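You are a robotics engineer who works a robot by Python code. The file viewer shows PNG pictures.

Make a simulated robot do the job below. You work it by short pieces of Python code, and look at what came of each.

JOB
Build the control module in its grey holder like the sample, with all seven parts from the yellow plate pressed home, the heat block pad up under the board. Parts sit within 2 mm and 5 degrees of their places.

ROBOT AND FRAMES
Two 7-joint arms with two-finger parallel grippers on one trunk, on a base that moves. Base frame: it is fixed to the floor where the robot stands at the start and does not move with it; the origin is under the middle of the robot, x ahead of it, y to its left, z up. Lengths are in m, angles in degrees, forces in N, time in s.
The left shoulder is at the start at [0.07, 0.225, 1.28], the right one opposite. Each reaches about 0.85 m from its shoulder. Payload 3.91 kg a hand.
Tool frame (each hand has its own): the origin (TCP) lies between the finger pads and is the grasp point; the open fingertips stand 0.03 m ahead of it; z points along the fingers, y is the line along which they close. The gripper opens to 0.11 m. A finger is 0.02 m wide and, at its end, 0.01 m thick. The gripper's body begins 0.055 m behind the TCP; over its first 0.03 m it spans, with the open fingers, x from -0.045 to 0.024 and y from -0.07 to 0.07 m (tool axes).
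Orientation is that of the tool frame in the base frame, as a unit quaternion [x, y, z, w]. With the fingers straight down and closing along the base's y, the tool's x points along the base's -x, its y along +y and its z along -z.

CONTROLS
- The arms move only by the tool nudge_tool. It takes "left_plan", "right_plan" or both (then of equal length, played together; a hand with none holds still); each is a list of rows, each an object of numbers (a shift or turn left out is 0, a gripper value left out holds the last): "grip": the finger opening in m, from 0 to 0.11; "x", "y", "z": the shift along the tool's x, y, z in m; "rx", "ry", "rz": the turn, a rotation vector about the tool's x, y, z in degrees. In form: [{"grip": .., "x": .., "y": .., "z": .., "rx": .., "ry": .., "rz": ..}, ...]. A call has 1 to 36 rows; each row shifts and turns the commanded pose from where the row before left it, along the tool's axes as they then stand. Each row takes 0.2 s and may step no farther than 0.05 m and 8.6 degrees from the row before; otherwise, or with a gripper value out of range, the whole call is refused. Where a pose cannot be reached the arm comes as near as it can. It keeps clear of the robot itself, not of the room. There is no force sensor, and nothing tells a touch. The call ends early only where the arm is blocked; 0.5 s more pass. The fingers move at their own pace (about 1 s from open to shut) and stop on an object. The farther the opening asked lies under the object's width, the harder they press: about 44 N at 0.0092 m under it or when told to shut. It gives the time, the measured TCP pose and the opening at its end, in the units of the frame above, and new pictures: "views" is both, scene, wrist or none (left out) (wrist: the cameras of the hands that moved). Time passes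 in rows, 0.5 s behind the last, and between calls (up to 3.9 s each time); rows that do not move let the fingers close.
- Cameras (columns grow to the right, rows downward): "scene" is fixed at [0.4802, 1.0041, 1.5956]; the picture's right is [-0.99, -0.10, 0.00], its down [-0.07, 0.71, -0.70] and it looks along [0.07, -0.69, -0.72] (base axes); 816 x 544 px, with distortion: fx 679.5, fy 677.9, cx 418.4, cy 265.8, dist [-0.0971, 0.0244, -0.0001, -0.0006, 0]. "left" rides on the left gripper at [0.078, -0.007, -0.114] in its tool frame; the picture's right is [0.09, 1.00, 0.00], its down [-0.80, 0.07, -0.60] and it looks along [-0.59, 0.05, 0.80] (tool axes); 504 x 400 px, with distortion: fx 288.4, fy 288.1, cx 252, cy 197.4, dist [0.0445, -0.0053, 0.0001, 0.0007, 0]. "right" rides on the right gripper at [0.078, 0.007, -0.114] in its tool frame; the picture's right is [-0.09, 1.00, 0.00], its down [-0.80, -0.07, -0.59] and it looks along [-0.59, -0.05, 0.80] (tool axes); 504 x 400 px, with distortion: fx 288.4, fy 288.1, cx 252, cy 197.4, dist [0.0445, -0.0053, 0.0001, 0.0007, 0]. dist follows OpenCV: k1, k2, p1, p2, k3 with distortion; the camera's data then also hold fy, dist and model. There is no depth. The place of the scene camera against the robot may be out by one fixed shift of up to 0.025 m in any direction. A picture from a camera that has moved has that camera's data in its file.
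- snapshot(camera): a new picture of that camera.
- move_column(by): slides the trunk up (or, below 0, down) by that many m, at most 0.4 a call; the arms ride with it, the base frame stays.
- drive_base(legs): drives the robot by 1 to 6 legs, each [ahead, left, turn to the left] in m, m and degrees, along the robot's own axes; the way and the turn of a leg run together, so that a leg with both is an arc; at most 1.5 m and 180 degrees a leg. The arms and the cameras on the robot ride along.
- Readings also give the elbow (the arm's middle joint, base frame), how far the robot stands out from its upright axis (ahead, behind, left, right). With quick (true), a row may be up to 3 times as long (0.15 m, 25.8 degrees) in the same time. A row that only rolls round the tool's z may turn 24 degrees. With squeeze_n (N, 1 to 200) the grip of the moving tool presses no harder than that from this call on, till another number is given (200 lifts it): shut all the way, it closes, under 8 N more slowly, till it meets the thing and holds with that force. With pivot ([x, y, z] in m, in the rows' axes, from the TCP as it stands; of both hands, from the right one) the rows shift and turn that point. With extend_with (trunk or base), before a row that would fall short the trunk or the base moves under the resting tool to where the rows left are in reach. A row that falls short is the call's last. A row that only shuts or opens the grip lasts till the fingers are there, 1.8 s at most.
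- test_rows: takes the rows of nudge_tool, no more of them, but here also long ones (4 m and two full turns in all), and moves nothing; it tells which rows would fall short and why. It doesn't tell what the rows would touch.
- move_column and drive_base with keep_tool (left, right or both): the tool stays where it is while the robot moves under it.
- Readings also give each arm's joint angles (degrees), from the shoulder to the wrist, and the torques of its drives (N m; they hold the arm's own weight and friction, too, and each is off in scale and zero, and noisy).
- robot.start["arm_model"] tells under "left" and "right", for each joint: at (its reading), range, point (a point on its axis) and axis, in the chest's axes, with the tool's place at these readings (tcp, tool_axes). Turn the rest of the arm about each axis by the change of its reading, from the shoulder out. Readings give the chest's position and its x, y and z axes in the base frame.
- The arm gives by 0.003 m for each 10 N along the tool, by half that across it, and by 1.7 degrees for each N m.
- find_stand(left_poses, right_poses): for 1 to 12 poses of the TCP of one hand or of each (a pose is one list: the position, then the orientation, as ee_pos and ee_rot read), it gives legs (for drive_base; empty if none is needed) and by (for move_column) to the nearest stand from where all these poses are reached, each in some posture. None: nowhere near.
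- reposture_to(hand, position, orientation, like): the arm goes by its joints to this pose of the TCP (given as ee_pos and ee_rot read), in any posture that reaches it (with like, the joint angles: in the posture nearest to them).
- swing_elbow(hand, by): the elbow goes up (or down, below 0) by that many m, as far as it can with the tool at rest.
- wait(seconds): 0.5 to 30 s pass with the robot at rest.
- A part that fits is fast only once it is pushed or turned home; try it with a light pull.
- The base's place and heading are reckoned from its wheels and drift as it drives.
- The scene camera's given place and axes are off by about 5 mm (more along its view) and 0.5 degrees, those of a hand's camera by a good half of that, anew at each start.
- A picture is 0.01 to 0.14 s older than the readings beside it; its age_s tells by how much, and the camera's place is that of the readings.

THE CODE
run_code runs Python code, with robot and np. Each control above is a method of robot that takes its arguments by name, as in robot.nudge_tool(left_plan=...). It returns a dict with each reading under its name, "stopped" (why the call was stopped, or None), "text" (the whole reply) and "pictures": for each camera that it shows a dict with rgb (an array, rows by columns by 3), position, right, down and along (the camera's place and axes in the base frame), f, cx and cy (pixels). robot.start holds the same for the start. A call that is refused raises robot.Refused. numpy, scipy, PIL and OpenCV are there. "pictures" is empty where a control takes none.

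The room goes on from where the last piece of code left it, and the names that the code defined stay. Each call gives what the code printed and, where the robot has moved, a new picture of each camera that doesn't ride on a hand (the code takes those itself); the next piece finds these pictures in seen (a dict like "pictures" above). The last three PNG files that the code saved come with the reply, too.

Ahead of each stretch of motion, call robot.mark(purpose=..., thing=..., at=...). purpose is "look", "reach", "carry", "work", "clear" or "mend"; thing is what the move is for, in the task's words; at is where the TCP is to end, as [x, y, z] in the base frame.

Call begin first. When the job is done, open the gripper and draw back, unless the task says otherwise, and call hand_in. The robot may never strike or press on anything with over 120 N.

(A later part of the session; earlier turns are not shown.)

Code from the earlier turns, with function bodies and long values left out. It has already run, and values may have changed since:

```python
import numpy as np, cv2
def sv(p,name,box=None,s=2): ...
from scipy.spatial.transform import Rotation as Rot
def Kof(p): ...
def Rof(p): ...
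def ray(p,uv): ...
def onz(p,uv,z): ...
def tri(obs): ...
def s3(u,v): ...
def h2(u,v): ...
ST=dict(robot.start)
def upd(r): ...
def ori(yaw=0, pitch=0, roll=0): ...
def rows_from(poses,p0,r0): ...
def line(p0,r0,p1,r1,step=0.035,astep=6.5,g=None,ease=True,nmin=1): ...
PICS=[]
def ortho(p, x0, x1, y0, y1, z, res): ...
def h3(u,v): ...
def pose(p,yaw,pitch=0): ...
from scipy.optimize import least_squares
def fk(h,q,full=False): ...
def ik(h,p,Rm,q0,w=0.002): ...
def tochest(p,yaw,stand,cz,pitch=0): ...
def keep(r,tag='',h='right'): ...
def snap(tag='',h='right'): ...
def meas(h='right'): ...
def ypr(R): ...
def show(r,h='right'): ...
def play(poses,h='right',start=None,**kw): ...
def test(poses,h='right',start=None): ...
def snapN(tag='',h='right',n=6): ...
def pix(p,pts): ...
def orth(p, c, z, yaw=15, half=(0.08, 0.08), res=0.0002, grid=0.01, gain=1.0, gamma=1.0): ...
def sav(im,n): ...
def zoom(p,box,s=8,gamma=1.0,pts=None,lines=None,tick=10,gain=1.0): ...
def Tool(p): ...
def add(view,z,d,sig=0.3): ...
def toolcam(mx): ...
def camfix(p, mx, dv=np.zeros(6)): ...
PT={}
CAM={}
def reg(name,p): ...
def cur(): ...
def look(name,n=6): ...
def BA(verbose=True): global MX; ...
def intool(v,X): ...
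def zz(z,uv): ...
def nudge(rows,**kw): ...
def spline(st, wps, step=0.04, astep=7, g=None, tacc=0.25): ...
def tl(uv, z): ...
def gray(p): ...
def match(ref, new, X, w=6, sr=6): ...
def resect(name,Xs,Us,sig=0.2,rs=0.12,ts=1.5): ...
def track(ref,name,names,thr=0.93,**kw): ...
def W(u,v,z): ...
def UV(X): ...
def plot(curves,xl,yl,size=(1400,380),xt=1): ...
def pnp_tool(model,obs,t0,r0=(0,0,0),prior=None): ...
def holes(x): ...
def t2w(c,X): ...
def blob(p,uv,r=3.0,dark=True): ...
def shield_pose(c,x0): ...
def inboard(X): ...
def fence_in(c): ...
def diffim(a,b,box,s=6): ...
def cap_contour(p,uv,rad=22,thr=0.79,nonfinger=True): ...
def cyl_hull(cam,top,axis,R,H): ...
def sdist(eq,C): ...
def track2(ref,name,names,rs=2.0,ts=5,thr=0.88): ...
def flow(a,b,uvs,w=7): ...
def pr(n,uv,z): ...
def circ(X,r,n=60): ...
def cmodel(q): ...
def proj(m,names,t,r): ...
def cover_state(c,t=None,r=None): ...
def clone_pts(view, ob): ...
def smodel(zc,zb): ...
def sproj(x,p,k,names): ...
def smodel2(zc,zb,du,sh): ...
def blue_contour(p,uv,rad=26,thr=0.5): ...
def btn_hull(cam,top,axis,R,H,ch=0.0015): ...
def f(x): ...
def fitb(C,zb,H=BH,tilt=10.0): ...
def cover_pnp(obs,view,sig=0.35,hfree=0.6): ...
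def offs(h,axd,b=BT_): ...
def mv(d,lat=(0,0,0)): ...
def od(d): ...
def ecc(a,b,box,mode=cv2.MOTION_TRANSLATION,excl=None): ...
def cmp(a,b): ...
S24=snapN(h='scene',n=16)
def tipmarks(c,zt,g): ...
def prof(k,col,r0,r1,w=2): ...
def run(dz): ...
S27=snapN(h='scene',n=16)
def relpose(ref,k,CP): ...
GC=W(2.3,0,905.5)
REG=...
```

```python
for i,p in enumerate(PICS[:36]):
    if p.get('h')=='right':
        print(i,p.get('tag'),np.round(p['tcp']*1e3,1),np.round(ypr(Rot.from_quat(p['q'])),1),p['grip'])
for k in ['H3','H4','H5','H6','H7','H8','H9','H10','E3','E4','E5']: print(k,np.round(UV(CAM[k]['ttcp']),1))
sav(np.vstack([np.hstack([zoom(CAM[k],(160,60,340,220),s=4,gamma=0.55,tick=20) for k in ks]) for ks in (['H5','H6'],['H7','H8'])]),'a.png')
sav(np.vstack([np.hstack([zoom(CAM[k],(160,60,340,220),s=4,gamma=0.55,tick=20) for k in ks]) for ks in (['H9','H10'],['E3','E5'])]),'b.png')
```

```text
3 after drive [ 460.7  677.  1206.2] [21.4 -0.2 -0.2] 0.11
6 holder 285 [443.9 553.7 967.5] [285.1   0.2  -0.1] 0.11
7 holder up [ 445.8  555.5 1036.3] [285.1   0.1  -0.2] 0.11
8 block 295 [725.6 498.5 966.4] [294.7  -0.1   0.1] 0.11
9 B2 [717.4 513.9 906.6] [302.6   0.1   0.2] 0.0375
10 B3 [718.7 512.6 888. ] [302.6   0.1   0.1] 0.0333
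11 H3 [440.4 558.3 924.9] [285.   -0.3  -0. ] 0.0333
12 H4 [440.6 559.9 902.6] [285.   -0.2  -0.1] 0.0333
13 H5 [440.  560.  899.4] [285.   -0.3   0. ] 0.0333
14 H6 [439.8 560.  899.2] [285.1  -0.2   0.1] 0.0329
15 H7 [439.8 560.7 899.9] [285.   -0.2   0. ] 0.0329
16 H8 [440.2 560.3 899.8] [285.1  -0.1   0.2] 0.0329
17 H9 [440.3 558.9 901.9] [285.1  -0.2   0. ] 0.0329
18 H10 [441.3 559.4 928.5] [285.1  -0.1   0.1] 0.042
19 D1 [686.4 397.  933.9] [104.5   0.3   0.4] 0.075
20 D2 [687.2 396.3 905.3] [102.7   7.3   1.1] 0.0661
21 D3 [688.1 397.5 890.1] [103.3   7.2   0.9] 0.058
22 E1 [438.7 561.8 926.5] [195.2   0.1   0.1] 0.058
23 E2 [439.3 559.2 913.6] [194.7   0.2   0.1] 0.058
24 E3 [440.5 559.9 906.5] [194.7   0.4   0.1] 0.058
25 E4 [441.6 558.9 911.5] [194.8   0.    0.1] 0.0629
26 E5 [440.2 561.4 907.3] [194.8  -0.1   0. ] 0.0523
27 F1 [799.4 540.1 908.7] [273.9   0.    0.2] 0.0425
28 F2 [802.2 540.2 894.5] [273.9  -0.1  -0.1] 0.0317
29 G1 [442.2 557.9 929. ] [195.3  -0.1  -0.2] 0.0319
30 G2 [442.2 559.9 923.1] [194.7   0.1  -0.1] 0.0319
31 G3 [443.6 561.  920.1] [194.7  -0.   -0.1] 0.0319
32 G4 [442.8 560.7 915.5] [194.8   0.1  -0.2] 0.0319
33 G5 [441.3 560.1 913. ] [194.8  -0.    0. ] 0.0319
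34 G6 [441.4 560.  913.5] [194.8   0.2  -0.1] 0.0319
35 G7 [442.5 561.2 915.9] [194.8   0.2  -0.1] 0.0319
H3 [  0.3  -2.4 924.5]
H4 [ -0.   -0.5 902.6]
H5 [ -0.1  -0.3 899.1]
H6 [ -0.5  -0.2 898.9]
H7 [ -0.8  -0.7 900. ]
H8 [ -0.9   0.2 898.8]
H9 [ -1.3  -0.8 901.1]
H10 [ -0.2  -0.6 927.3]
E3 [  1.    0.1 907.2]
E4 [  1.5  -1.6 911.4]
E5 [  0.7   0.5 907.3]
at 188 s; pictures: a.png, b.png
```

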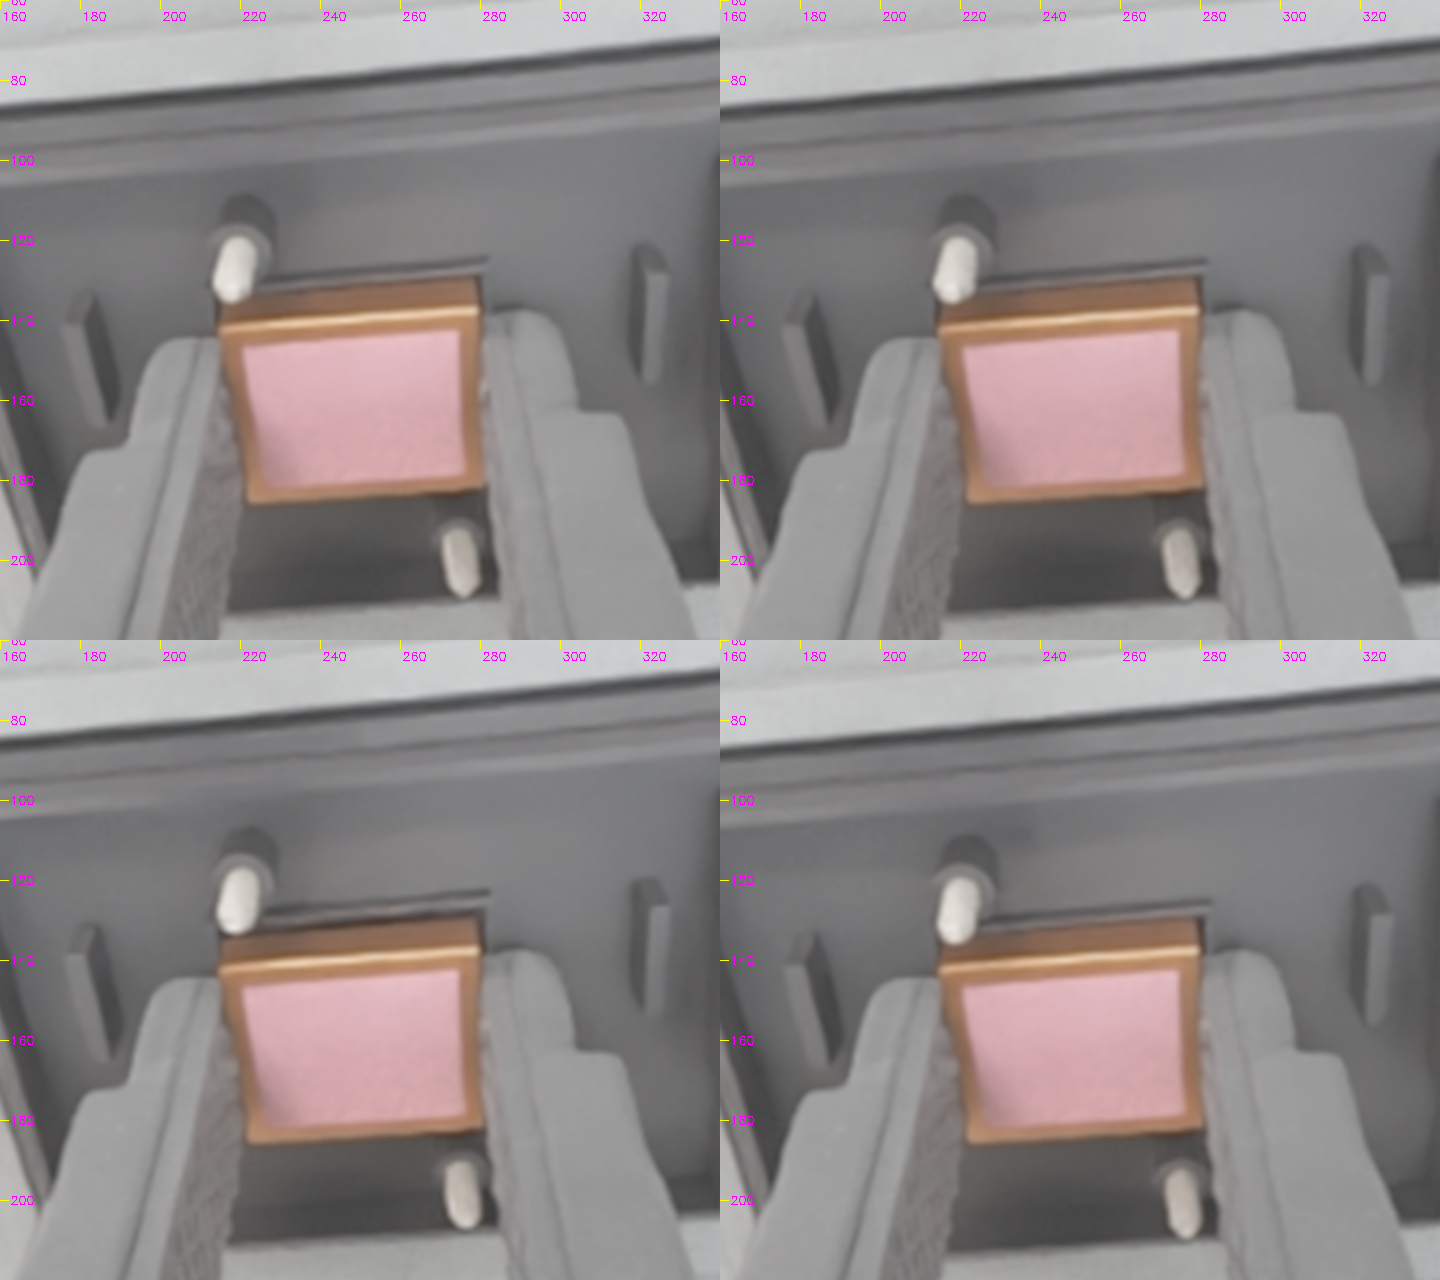

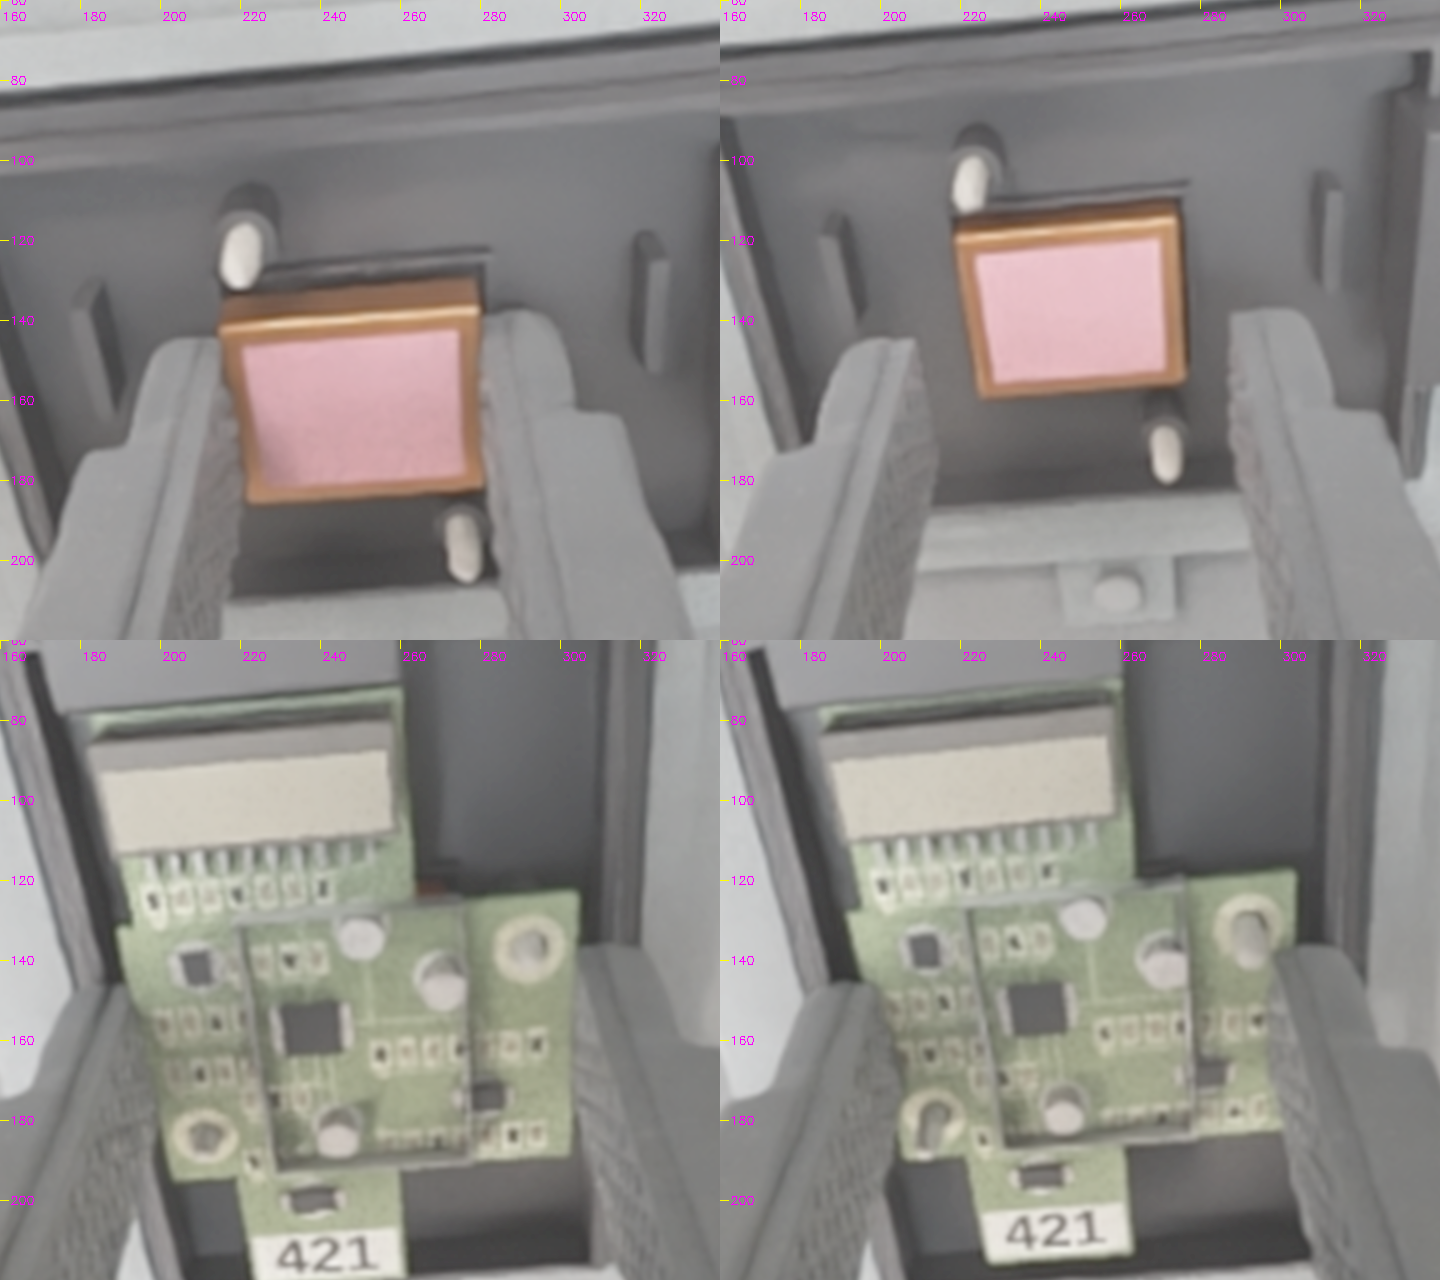

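```python
for k in ['H1','H2','H3','H8','H10']:
    c=CAM[k];print(k,np.round(c['ttcp']*1e3,1),np.round(pix(c,W(0,0,866)),1))
c=CAM['H1'];u,v=[int(a) for a in pix(c,W(0,0,866))]
qs=[pix(c,PT[n]) for n in ['qmm','qmp','qpm','qpp']]
sav(zoom(c,(u-50,v-45,u+50,v+45),s=13,gamma=0.45,pts=qs),'a.png')
c=CAM['H10'];qs=[pix(c,PT[n]) for n in ['qmm','qmp','qpm','qpp']]
sav(zoom(c,(205,85,300,185),s=13,gamma=0.5,pts=qs),'b.png')
c=CAM['H8'];qs=[pix(c,PT[n]) for n in ['qmm','qmp','qpm','qpp']]
sav(zoom(c,(200,105,300,205),s=13,gamma=0.5,pts=qs),'c.png')
```

```text
H1 [444.8 554.5 966.8] [245.  103.1]
H2 [ 445.   554.8 1036.1] [246.8  77.9]
H3 [440.5 558.3 924.5] [249.2 133. ]
H8 [438.7 560.5 898.8] [250.5 155.2]
H10 [439.5 559.9 927.3] [248.9 132.9]
at 188 s; pictures: a.png, b.png, c.png
```

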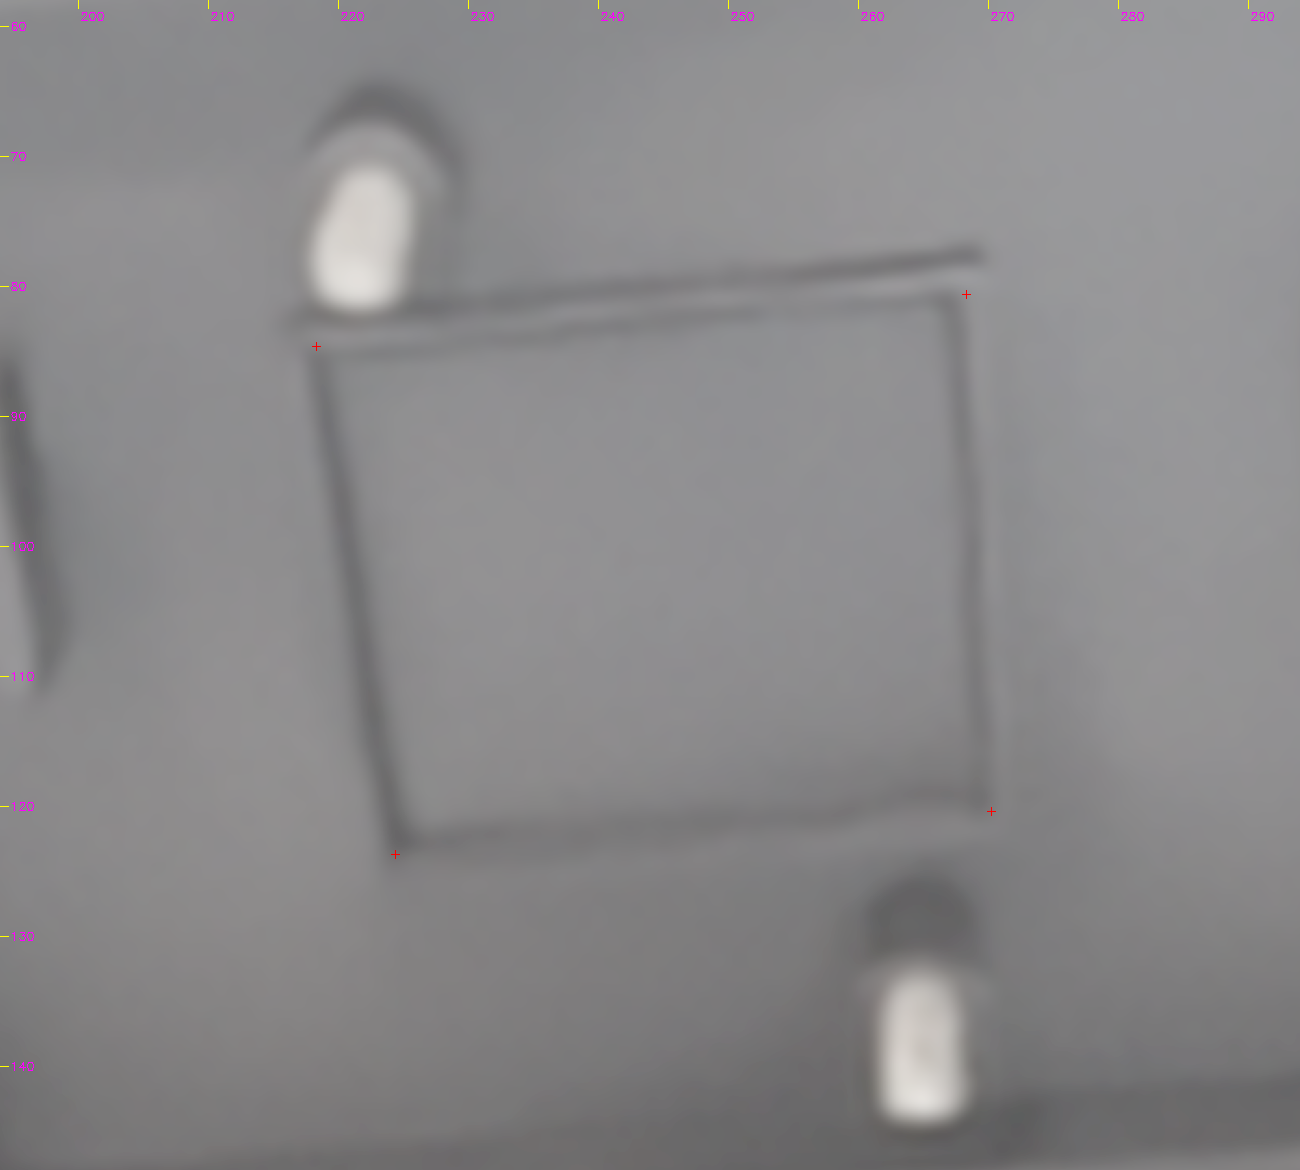

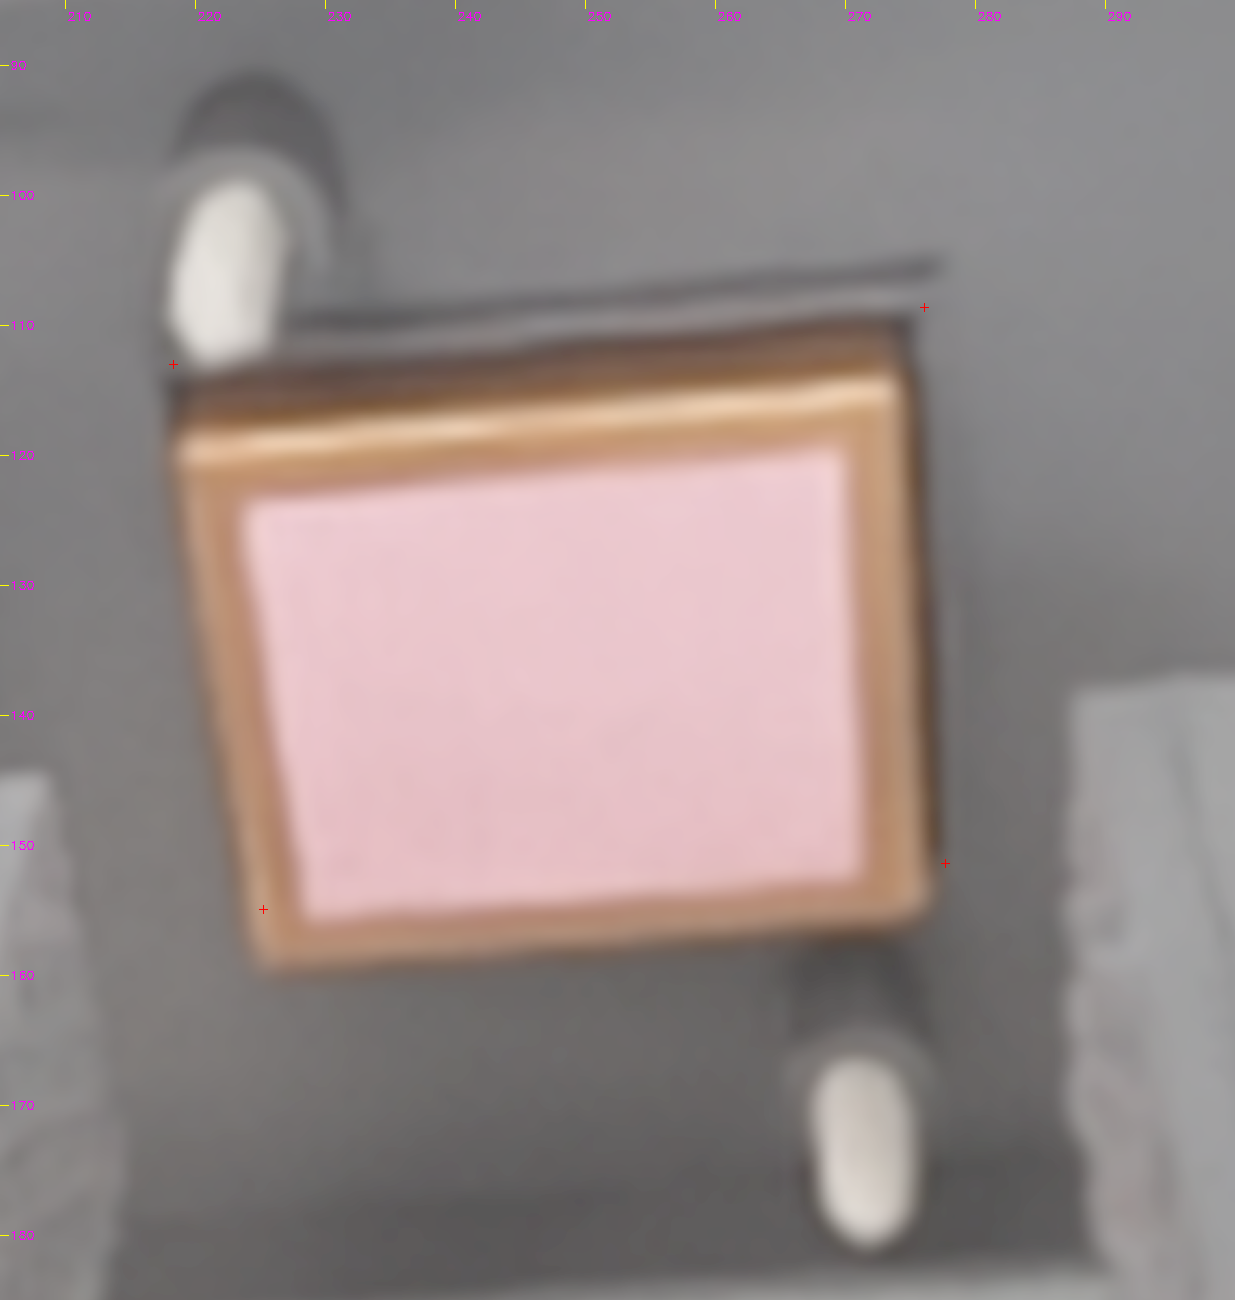

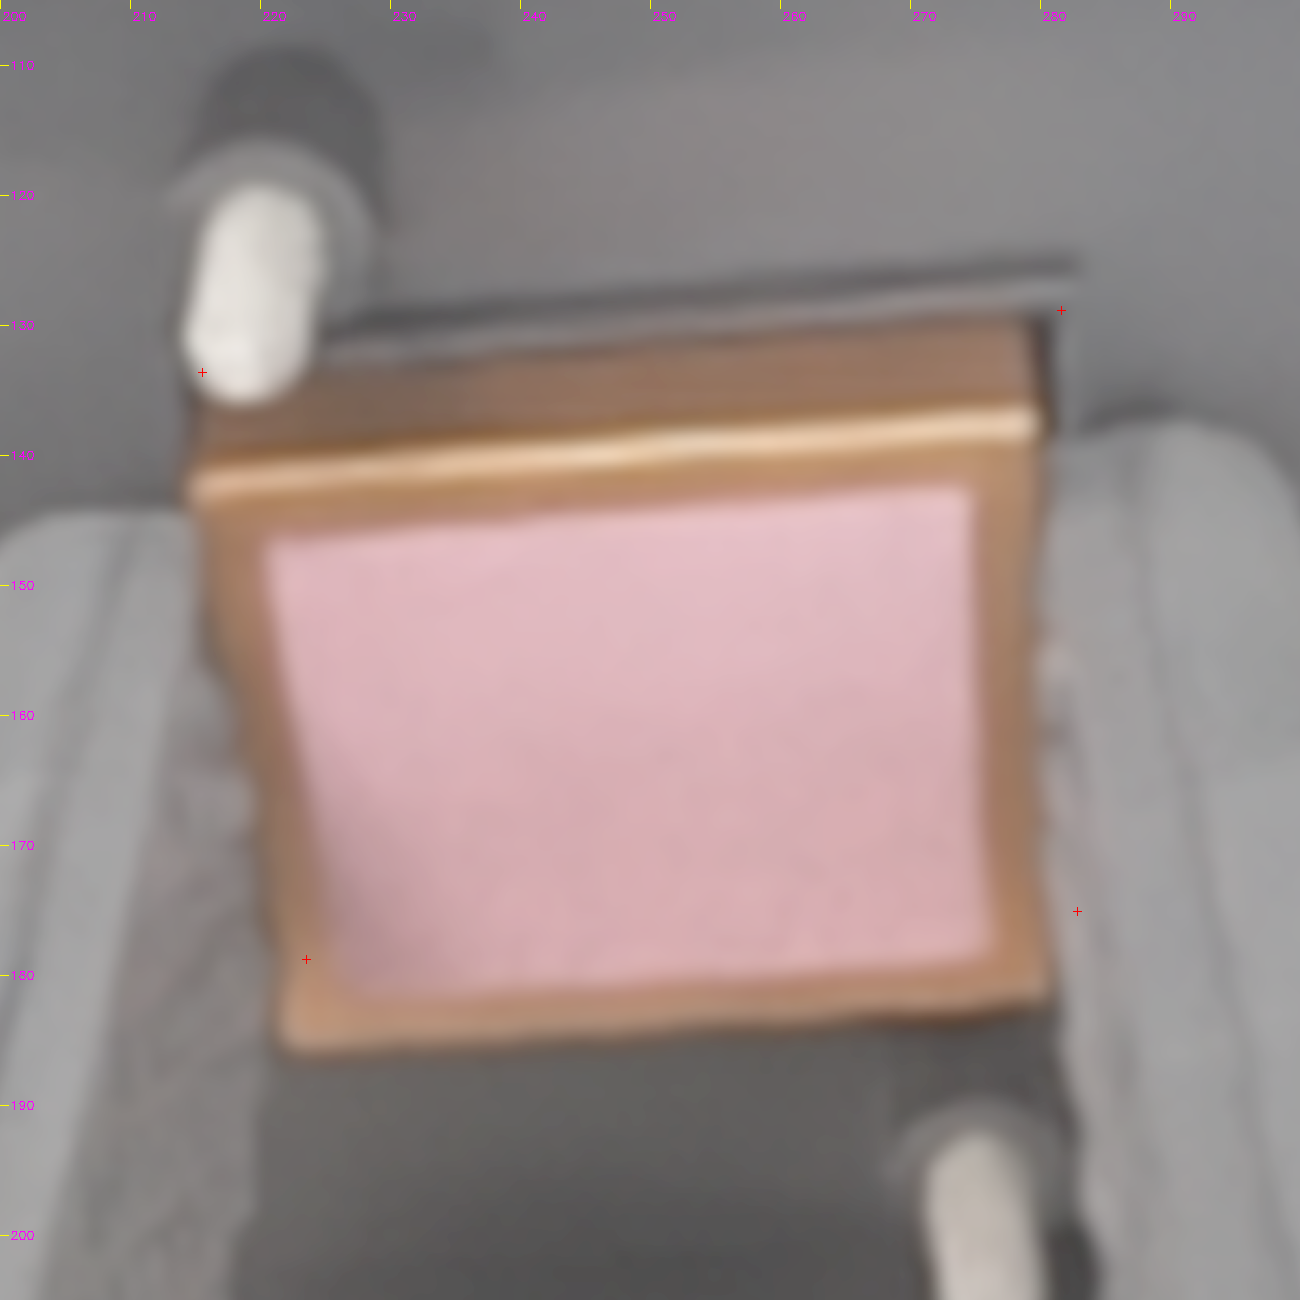

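```python
def padfit(k,Z,uvs):
    c=CAM[k];U=np.array([zz(Z,uv) for uv in uvs])
    a=np.linalg.norm(PT['pdmm']-PT['pdpm'])/2;b=np.linalg.norm(PT['pdmm']-PT['pdmp'])/2
    def f(x):
        R=Rot.from_euler('z',15.1+x[3],degrees=True)
        X=R.apply(np.array([[-a,b,0],[a,b,0],[a,-b,0],[-a,-b,0]]))+W(x[0],x[1],x[2])
        return (np.array(pix(c,X)).T-U).ravel()
    s=least_squares(f,[0,0,874,0]);print(k,'pad u,v,z,yaw',np.round(s.x,2),'rms %.2f'%s.fun.std())
    for z in [873,874,875,876,877]: print('    at z',z,np.round(UV(np.mean([onz(c,u_,z*1e-3) for u_ in U],0))[:2],2),end='')
    print()
    print('    pins',[np.round(np.array(pix(c,PT[n])),1) for n in ['baseA','baseB','pinA','pinB']])
padfit('H10',(205,85,13),[(240,503),(845,443),(862,880),(305,922)])
padfit('H8',(200,105,13),[(263,540),(972,483),(992,955),(345,1003)])
print(np.round(PT['pdmm']*1e3,1),np.round(PT['baseA']*1e3,1))
```

```text
H10 pad u,v,z,yaw [ -0.37  -0.36 873.5    0.05] rms 0.21
    at z 873 [-0.41 -0.59]    at z 874 [-0.35 -0.13]    at z 875 [-0.29  0.34]    at z 876 [-0.23  0.8 ]    at z 877 [-0.18  1.26]
    pins [array([223.7, 102.1]), array([271.7, 169.5]), array([221.9, 108.9]), array([272.3, 176.8])]
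H8 pad u,v,z,yaw [ -0.4    0.83 876.44   0.11] rms 0.11
    at z 873 [-0.63 -1.11]    at z 874 [-0.56 -0.54]    at z 875 [-0.5   0.03]    at z 876 [-0.43  0.6 ]    at z 877 [-0.37  1.16]
    pins [array([221.6, 122.8]), array([276.1, 195.7]), array([219.4, 131.7]), array([276.9, 205.1])]
[711.5 496.4 865. ] [421.7 580.2 874.3]
at 188 s; pictures: none, as the robot has not moved
```

```python
ims=[]
for n in ['baseA','baseB']:
    row=[]
    for k in ['E3','E4','E5','G1','G8']:
        c=CAM[k];X=PT[n].copy();X[2]=0.8758;u,v=pix(c,X)
        row.append(zoom(c,(u-13,v-13,u+13,v+17),s=12,gamma=0.9,tick=100)[:355,:305])
    ims.append(np.hstack(row))
sav(np.vstack(ims),'a.png')
prof('R22',249,104,140);prof('R28',248,104,160);prof('R25',249,114,175);prof('R21',247,118,176)
```

```text
R22 rows 104
 L [39, 39, 40, 40, 41, 45, 53, 53, 52, 51, 49, 49, 48, 47, 46, 46, 45, 44, 44, 54, 68, 74, 76, 78, 78, 82, 96, 107, 106, 99, 83, 74, 72, 72, 70, 67]
 B-R [-1, -1, 0, 0, 0, -1, -2, -2, -2, -1, -1, -1, 0, 1, 2, 2, 2, 6, 14, 29, 47, 59, 65, 67, 69, 73, 75, 77, 76, 73, 68, 64, 62, 60, 58, 52]
R28 rows 104
 L [41, 39, 40, 40, 40, 45, 51, 47, 45, 44, 44, 43, 44, 43, 43, 43, 43, 43, 44, 53, 68, 74, 77, 79, 80, 85, 96, 104, 108, 109, 111, 112, 113, 114, 114, 115, 116, 117, 118, 119, 120, 121, 121, 122, 123, 123, 124, 125, 126, 127, 127, 130, 133, 124, 101, 97]
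 B-R [-2, 0, 0, 0, 0, 0, -1, -1, 0, -1, 0, 0, 0, 1, 1, 2, 2, 6, 14, 29, 46, 59, 66, 70, 73, 75, 77, 79, 80, 81, 82, 81, 81, 81, 82, 81, 81, 81, 81, 81, 81, 80, 80, 80, 81, 81, 81, 82, 82, 82, 83, 81, 73, 54, 29, 12]
R25 rows 114
 L [37, 38, 39, 40, 43, 47, 47, 43, 41, 41, 41, 41, 41, 40, 40, 41, 40, 40, 40, 49, 66, 75, 78, 78, 79, 80, 83, 92, 98, 101, 102, 104, 106, 106, 106, 106, 106, 106, 106, 106, 105, 105, 105, 105, 105, 105, 104, 104, 104, 104, 104, 104, 104, 104, 111, 123, 113, 84, 90, 136, 166]
 B-R [0, -1, 0, 0, -1, -1, 0, 0, 1, 1, 1, 1, 2, 2, 2, 3, 3, 5, 13, 27, 46, 61, 69, 72, 73, 75, 76, 77, 77, 77, 77, 77, 76, 76, 75, 75, 75, 75, 74, 74, 73, 72, 72, 72, 72, 71, 70, 70, 70, 69, 69, 69, 69, 69, 68, 60, 41, 20, 10, 11, 14]
R21 rows 118
 L [38, 38, 38, 38, 39, 44, 46, 44, 43, 43, 43, 43, 42, 42, 42, 41, 40, 39, 44, 61, 69, 72, 74, 75, 77, 78, 79, 79, 80, 88, 98, 101, 103, 107, 114, 116, 116, 116, 116, 117, 117, 116, 116, 117, 118, 119, 120, 122, 124, 126, 128, 131, 135, 137, 129, 90, 76, 110]
 B-R [0, 0, 1, 0, 0, 0, 0, 1, 1, 2, 2, 2, 3, 3, 3, 4, 5, 11, 25, 42, 55, 63, 67, 69, 70, 72, 72, 73, 73, 72, 73, 73, 74, 74, 76, 76, 75, 74, 73, 72, 72, 70, 71, 71, 71, 72, 73, 73, 74, 75, 76, 77, 77, 74, 59, 36, 15, 4]
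at 188 s; pictures: a.png
```

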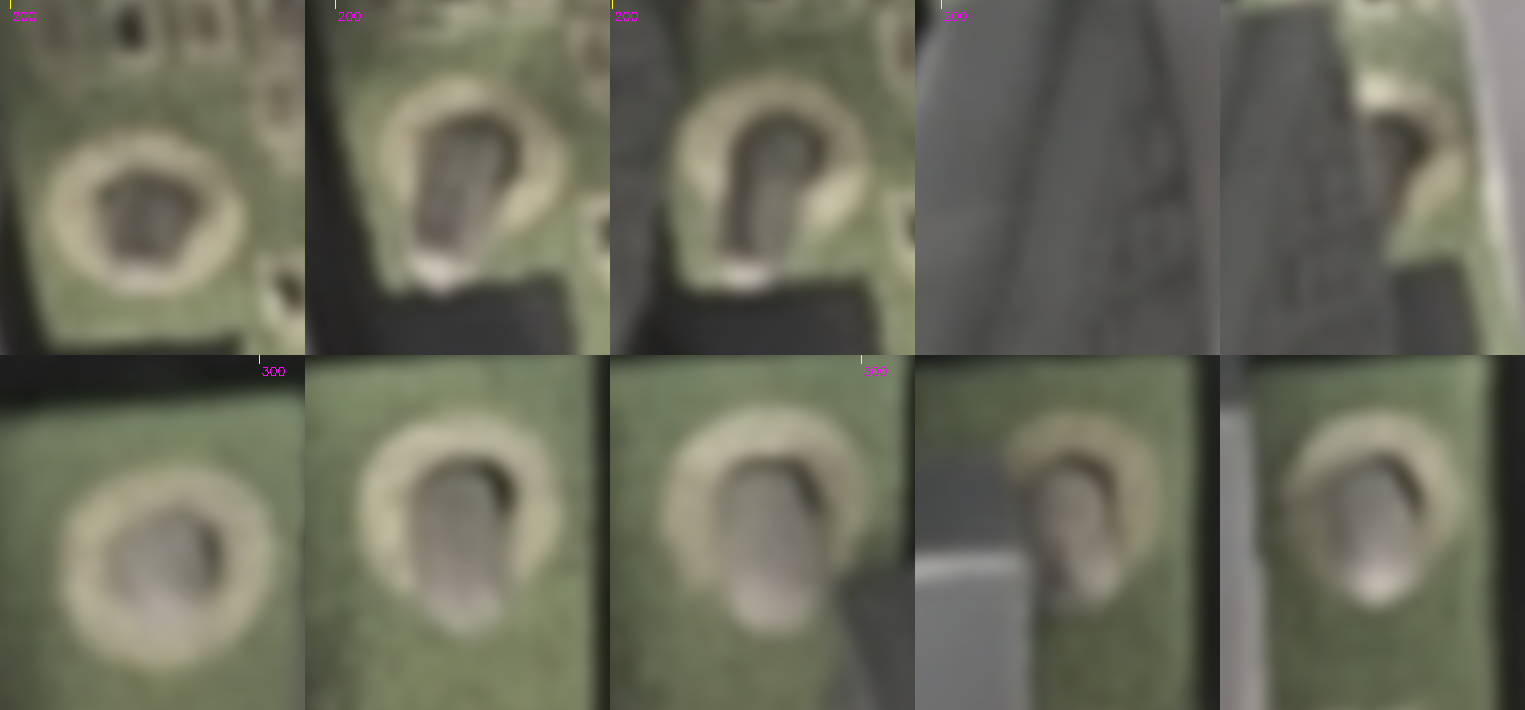

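```python
robot.mark(purpose='clear',thing='control module',at=(GC+[0,0,0.12]).tolist())
nudge([dict(grip=100),dict(z=-8),dict(z=-20),dict(z=-32),dict(z=-35),dict(z=-20)])
look('U1')
S=snapN(h='scene',n=16)
sav(zoom(CAM['U1'],(170,0,340,165),s=8,gamma=0.7),'a.png')
sav(zoom(S,(400,365,560,495),s=9,gamma=0.7),'b.png')
sv(CAM['U1'],'c.png',s=2)
```

```text
t 189.8 stopped None pos [0.4423, 0.5596, 1.0192] ypr [194.82  -0.14  -0.21] grip 0.1002
 joints [98.1, 28.5, -115.8, 139.9, -70.0, -12.3, 24.1] tq [15.4, -0.37, 5.9, 1.56, -0.13, -0.08, 0.1] chest [0.1779, 0.5656, 1.3521]
pic 108 right U1 noise 1.4393996
 cam tcp [ 441.2  560.1 1017.5] [195.01  -0.16  -0.13]
at 190 s; pictures: scene, a.png, b.png, c.png
```

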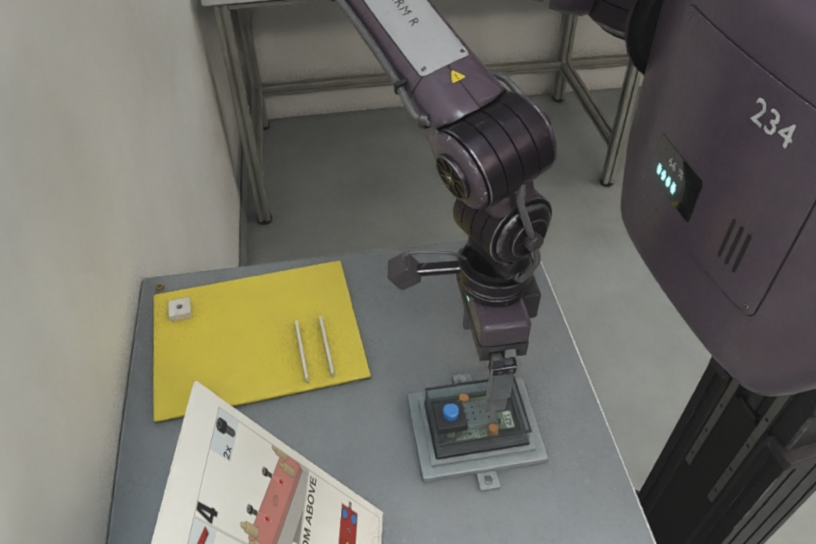

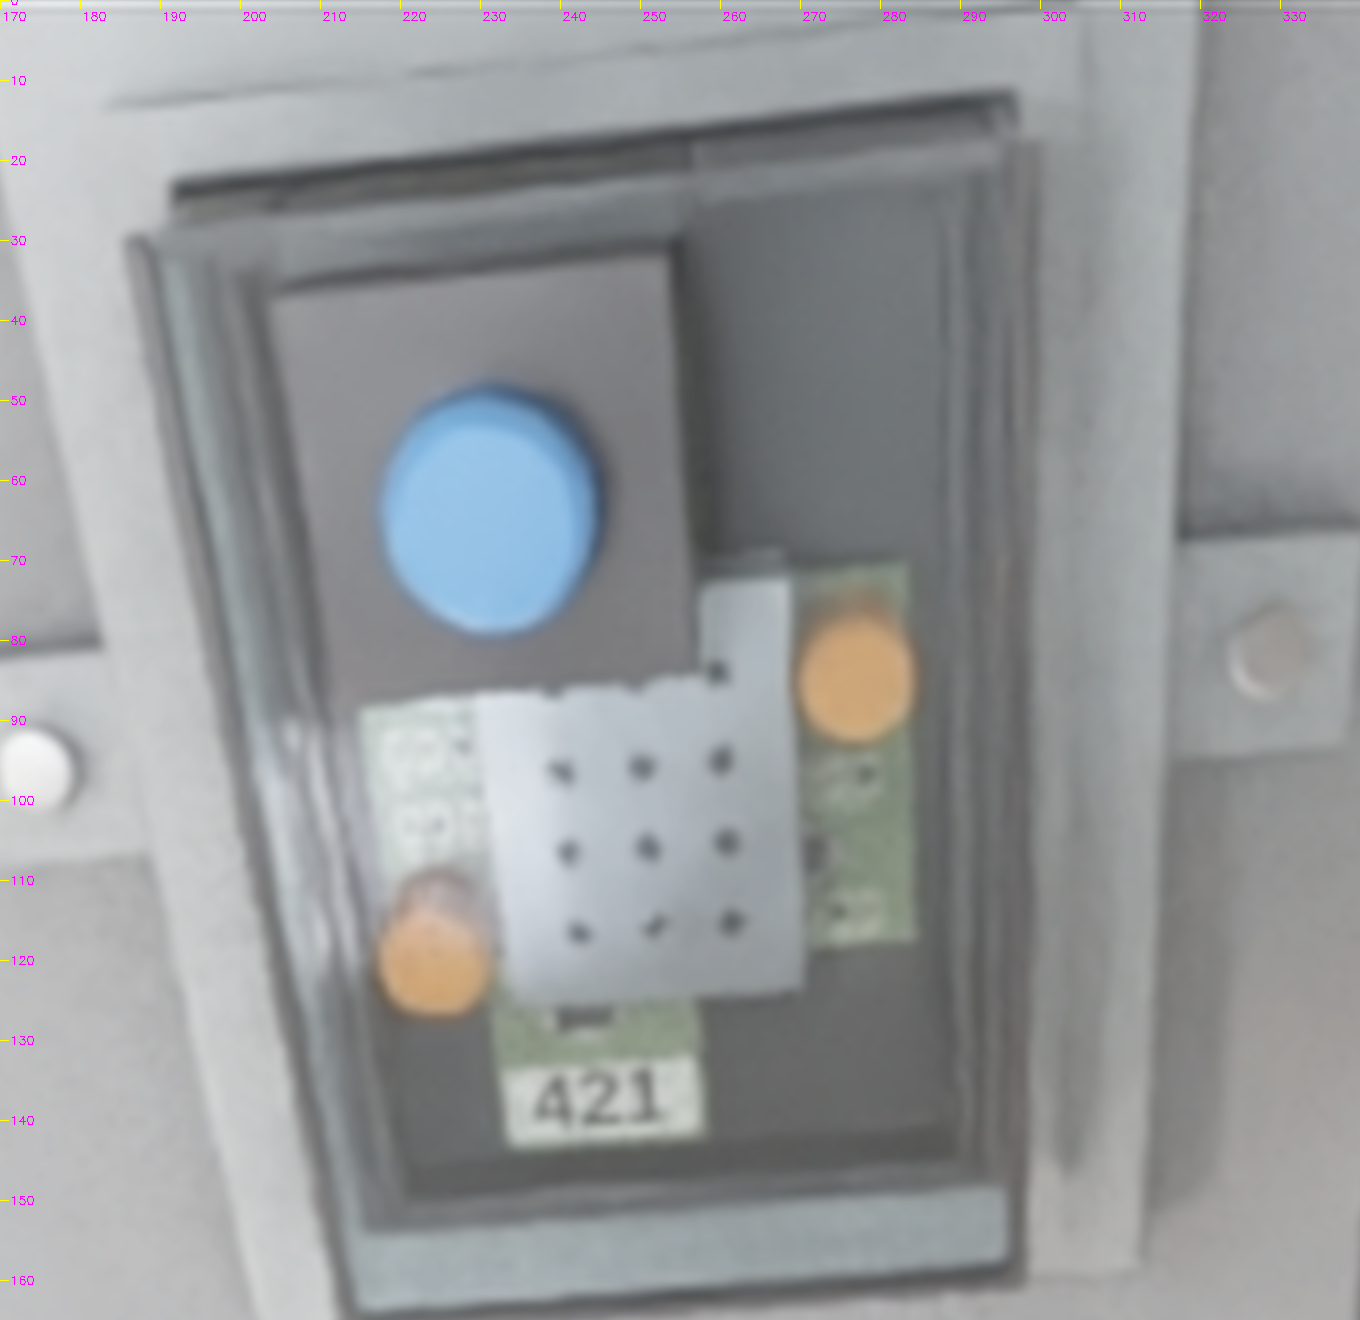

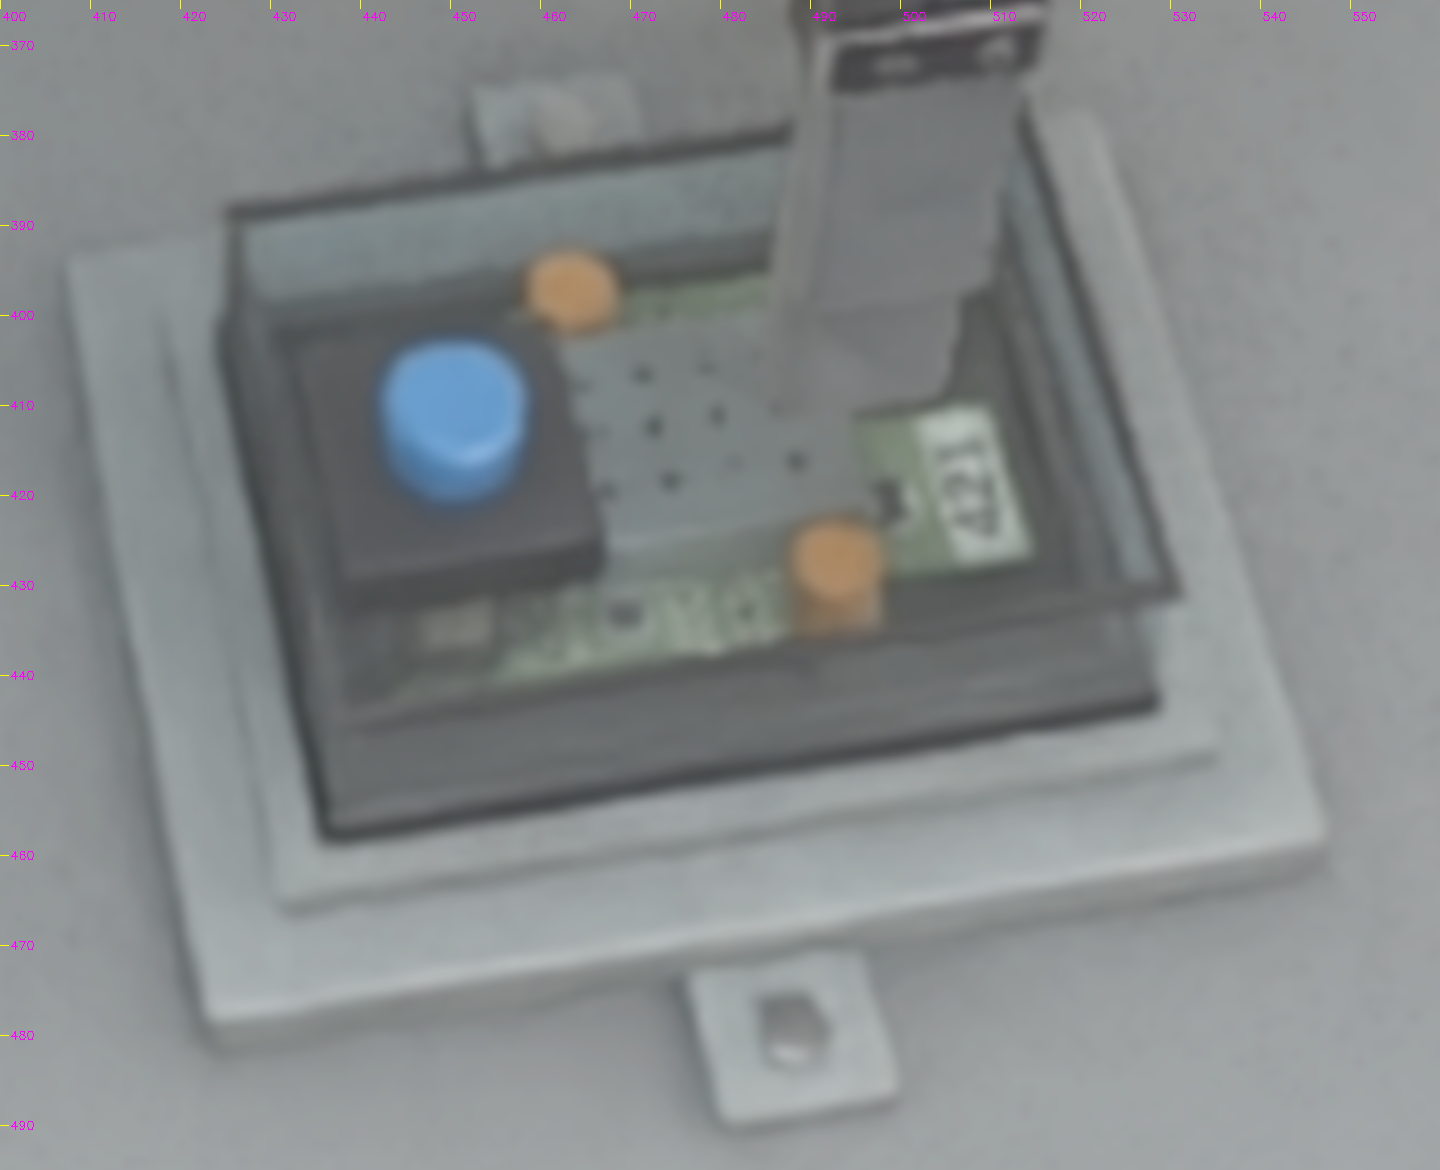

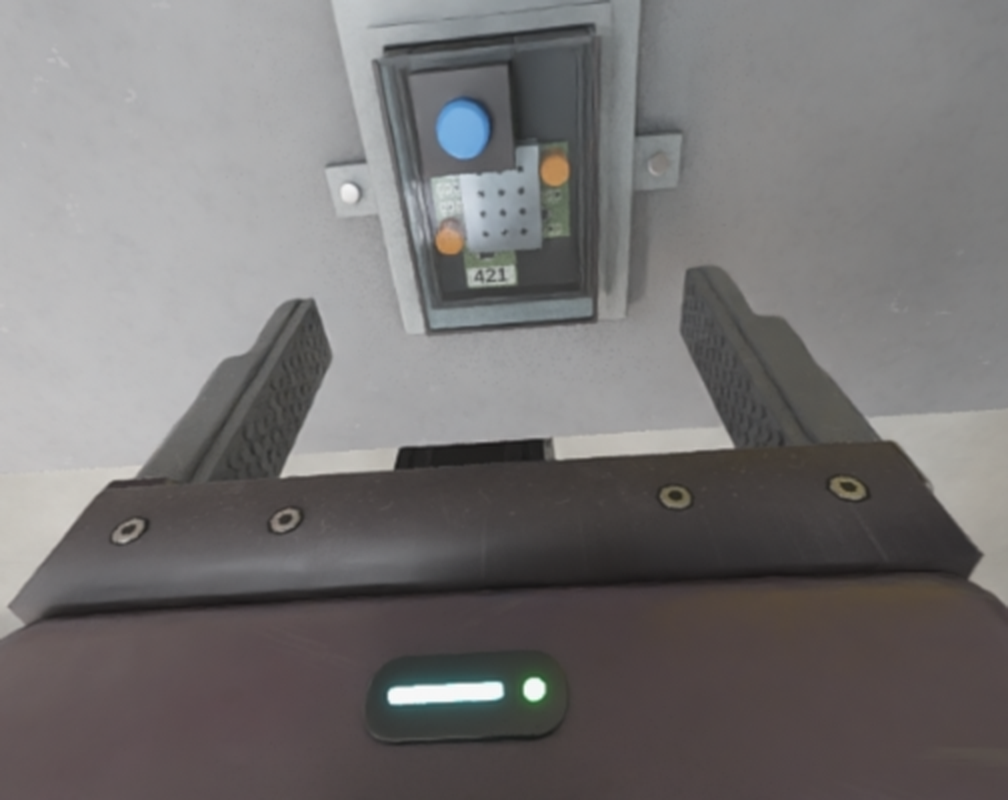

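```python
for nm,bx in {'cover corner':(520,422,537,436),'socket corner':(458,423,472,434),'cap A':(484,419,501,437),'holder corner':(418,468,432,486)}.items():
    print('%14s'%nm,'vs pressed',ecc(S24,S,bx),' lifted cover vs pressed',ecc(S24,S27,bx))
print(ST['left_ee_pos'],ST['left_grip_width'],ST['right_ee_pos'],ST['right_grip_width'])
```

```text
cover corner vs pressed (array([ 0.25, -0.18], dtype=float32), 0.996)  lifted cover vs pressed (array([ 0.16, -0.55], dtype=float32), 0.995)
 socket corner vs pressed (array([ 0.81, -0.05], dtype=float32), 0.957)  lifted cover vs pressed (array([ 0.06, -0.43], dtype=float32), 0.974)
         cap A vs pressed (array([ 0.25, -0.15], dtype=float32), 0.928)  lifted cover vs pressed (array([-0.  , -0.28], dtype=float32), 0.96)
 holder corner vs pressed (array([-0.01, -0.07], dtype=float32), 0.999)  lifted cover vs pressed (array([ 0.04, -0.02], dtype=float32), 0.999)
[0.4023, 1.1627, 1.0808] 0.1101 [0.4423, 0.5596, 1.0192] 0.1002
at 190 s; pictures: none, as the robot has not moved
```

Request:
hand_in()

```text
Handed in.
```

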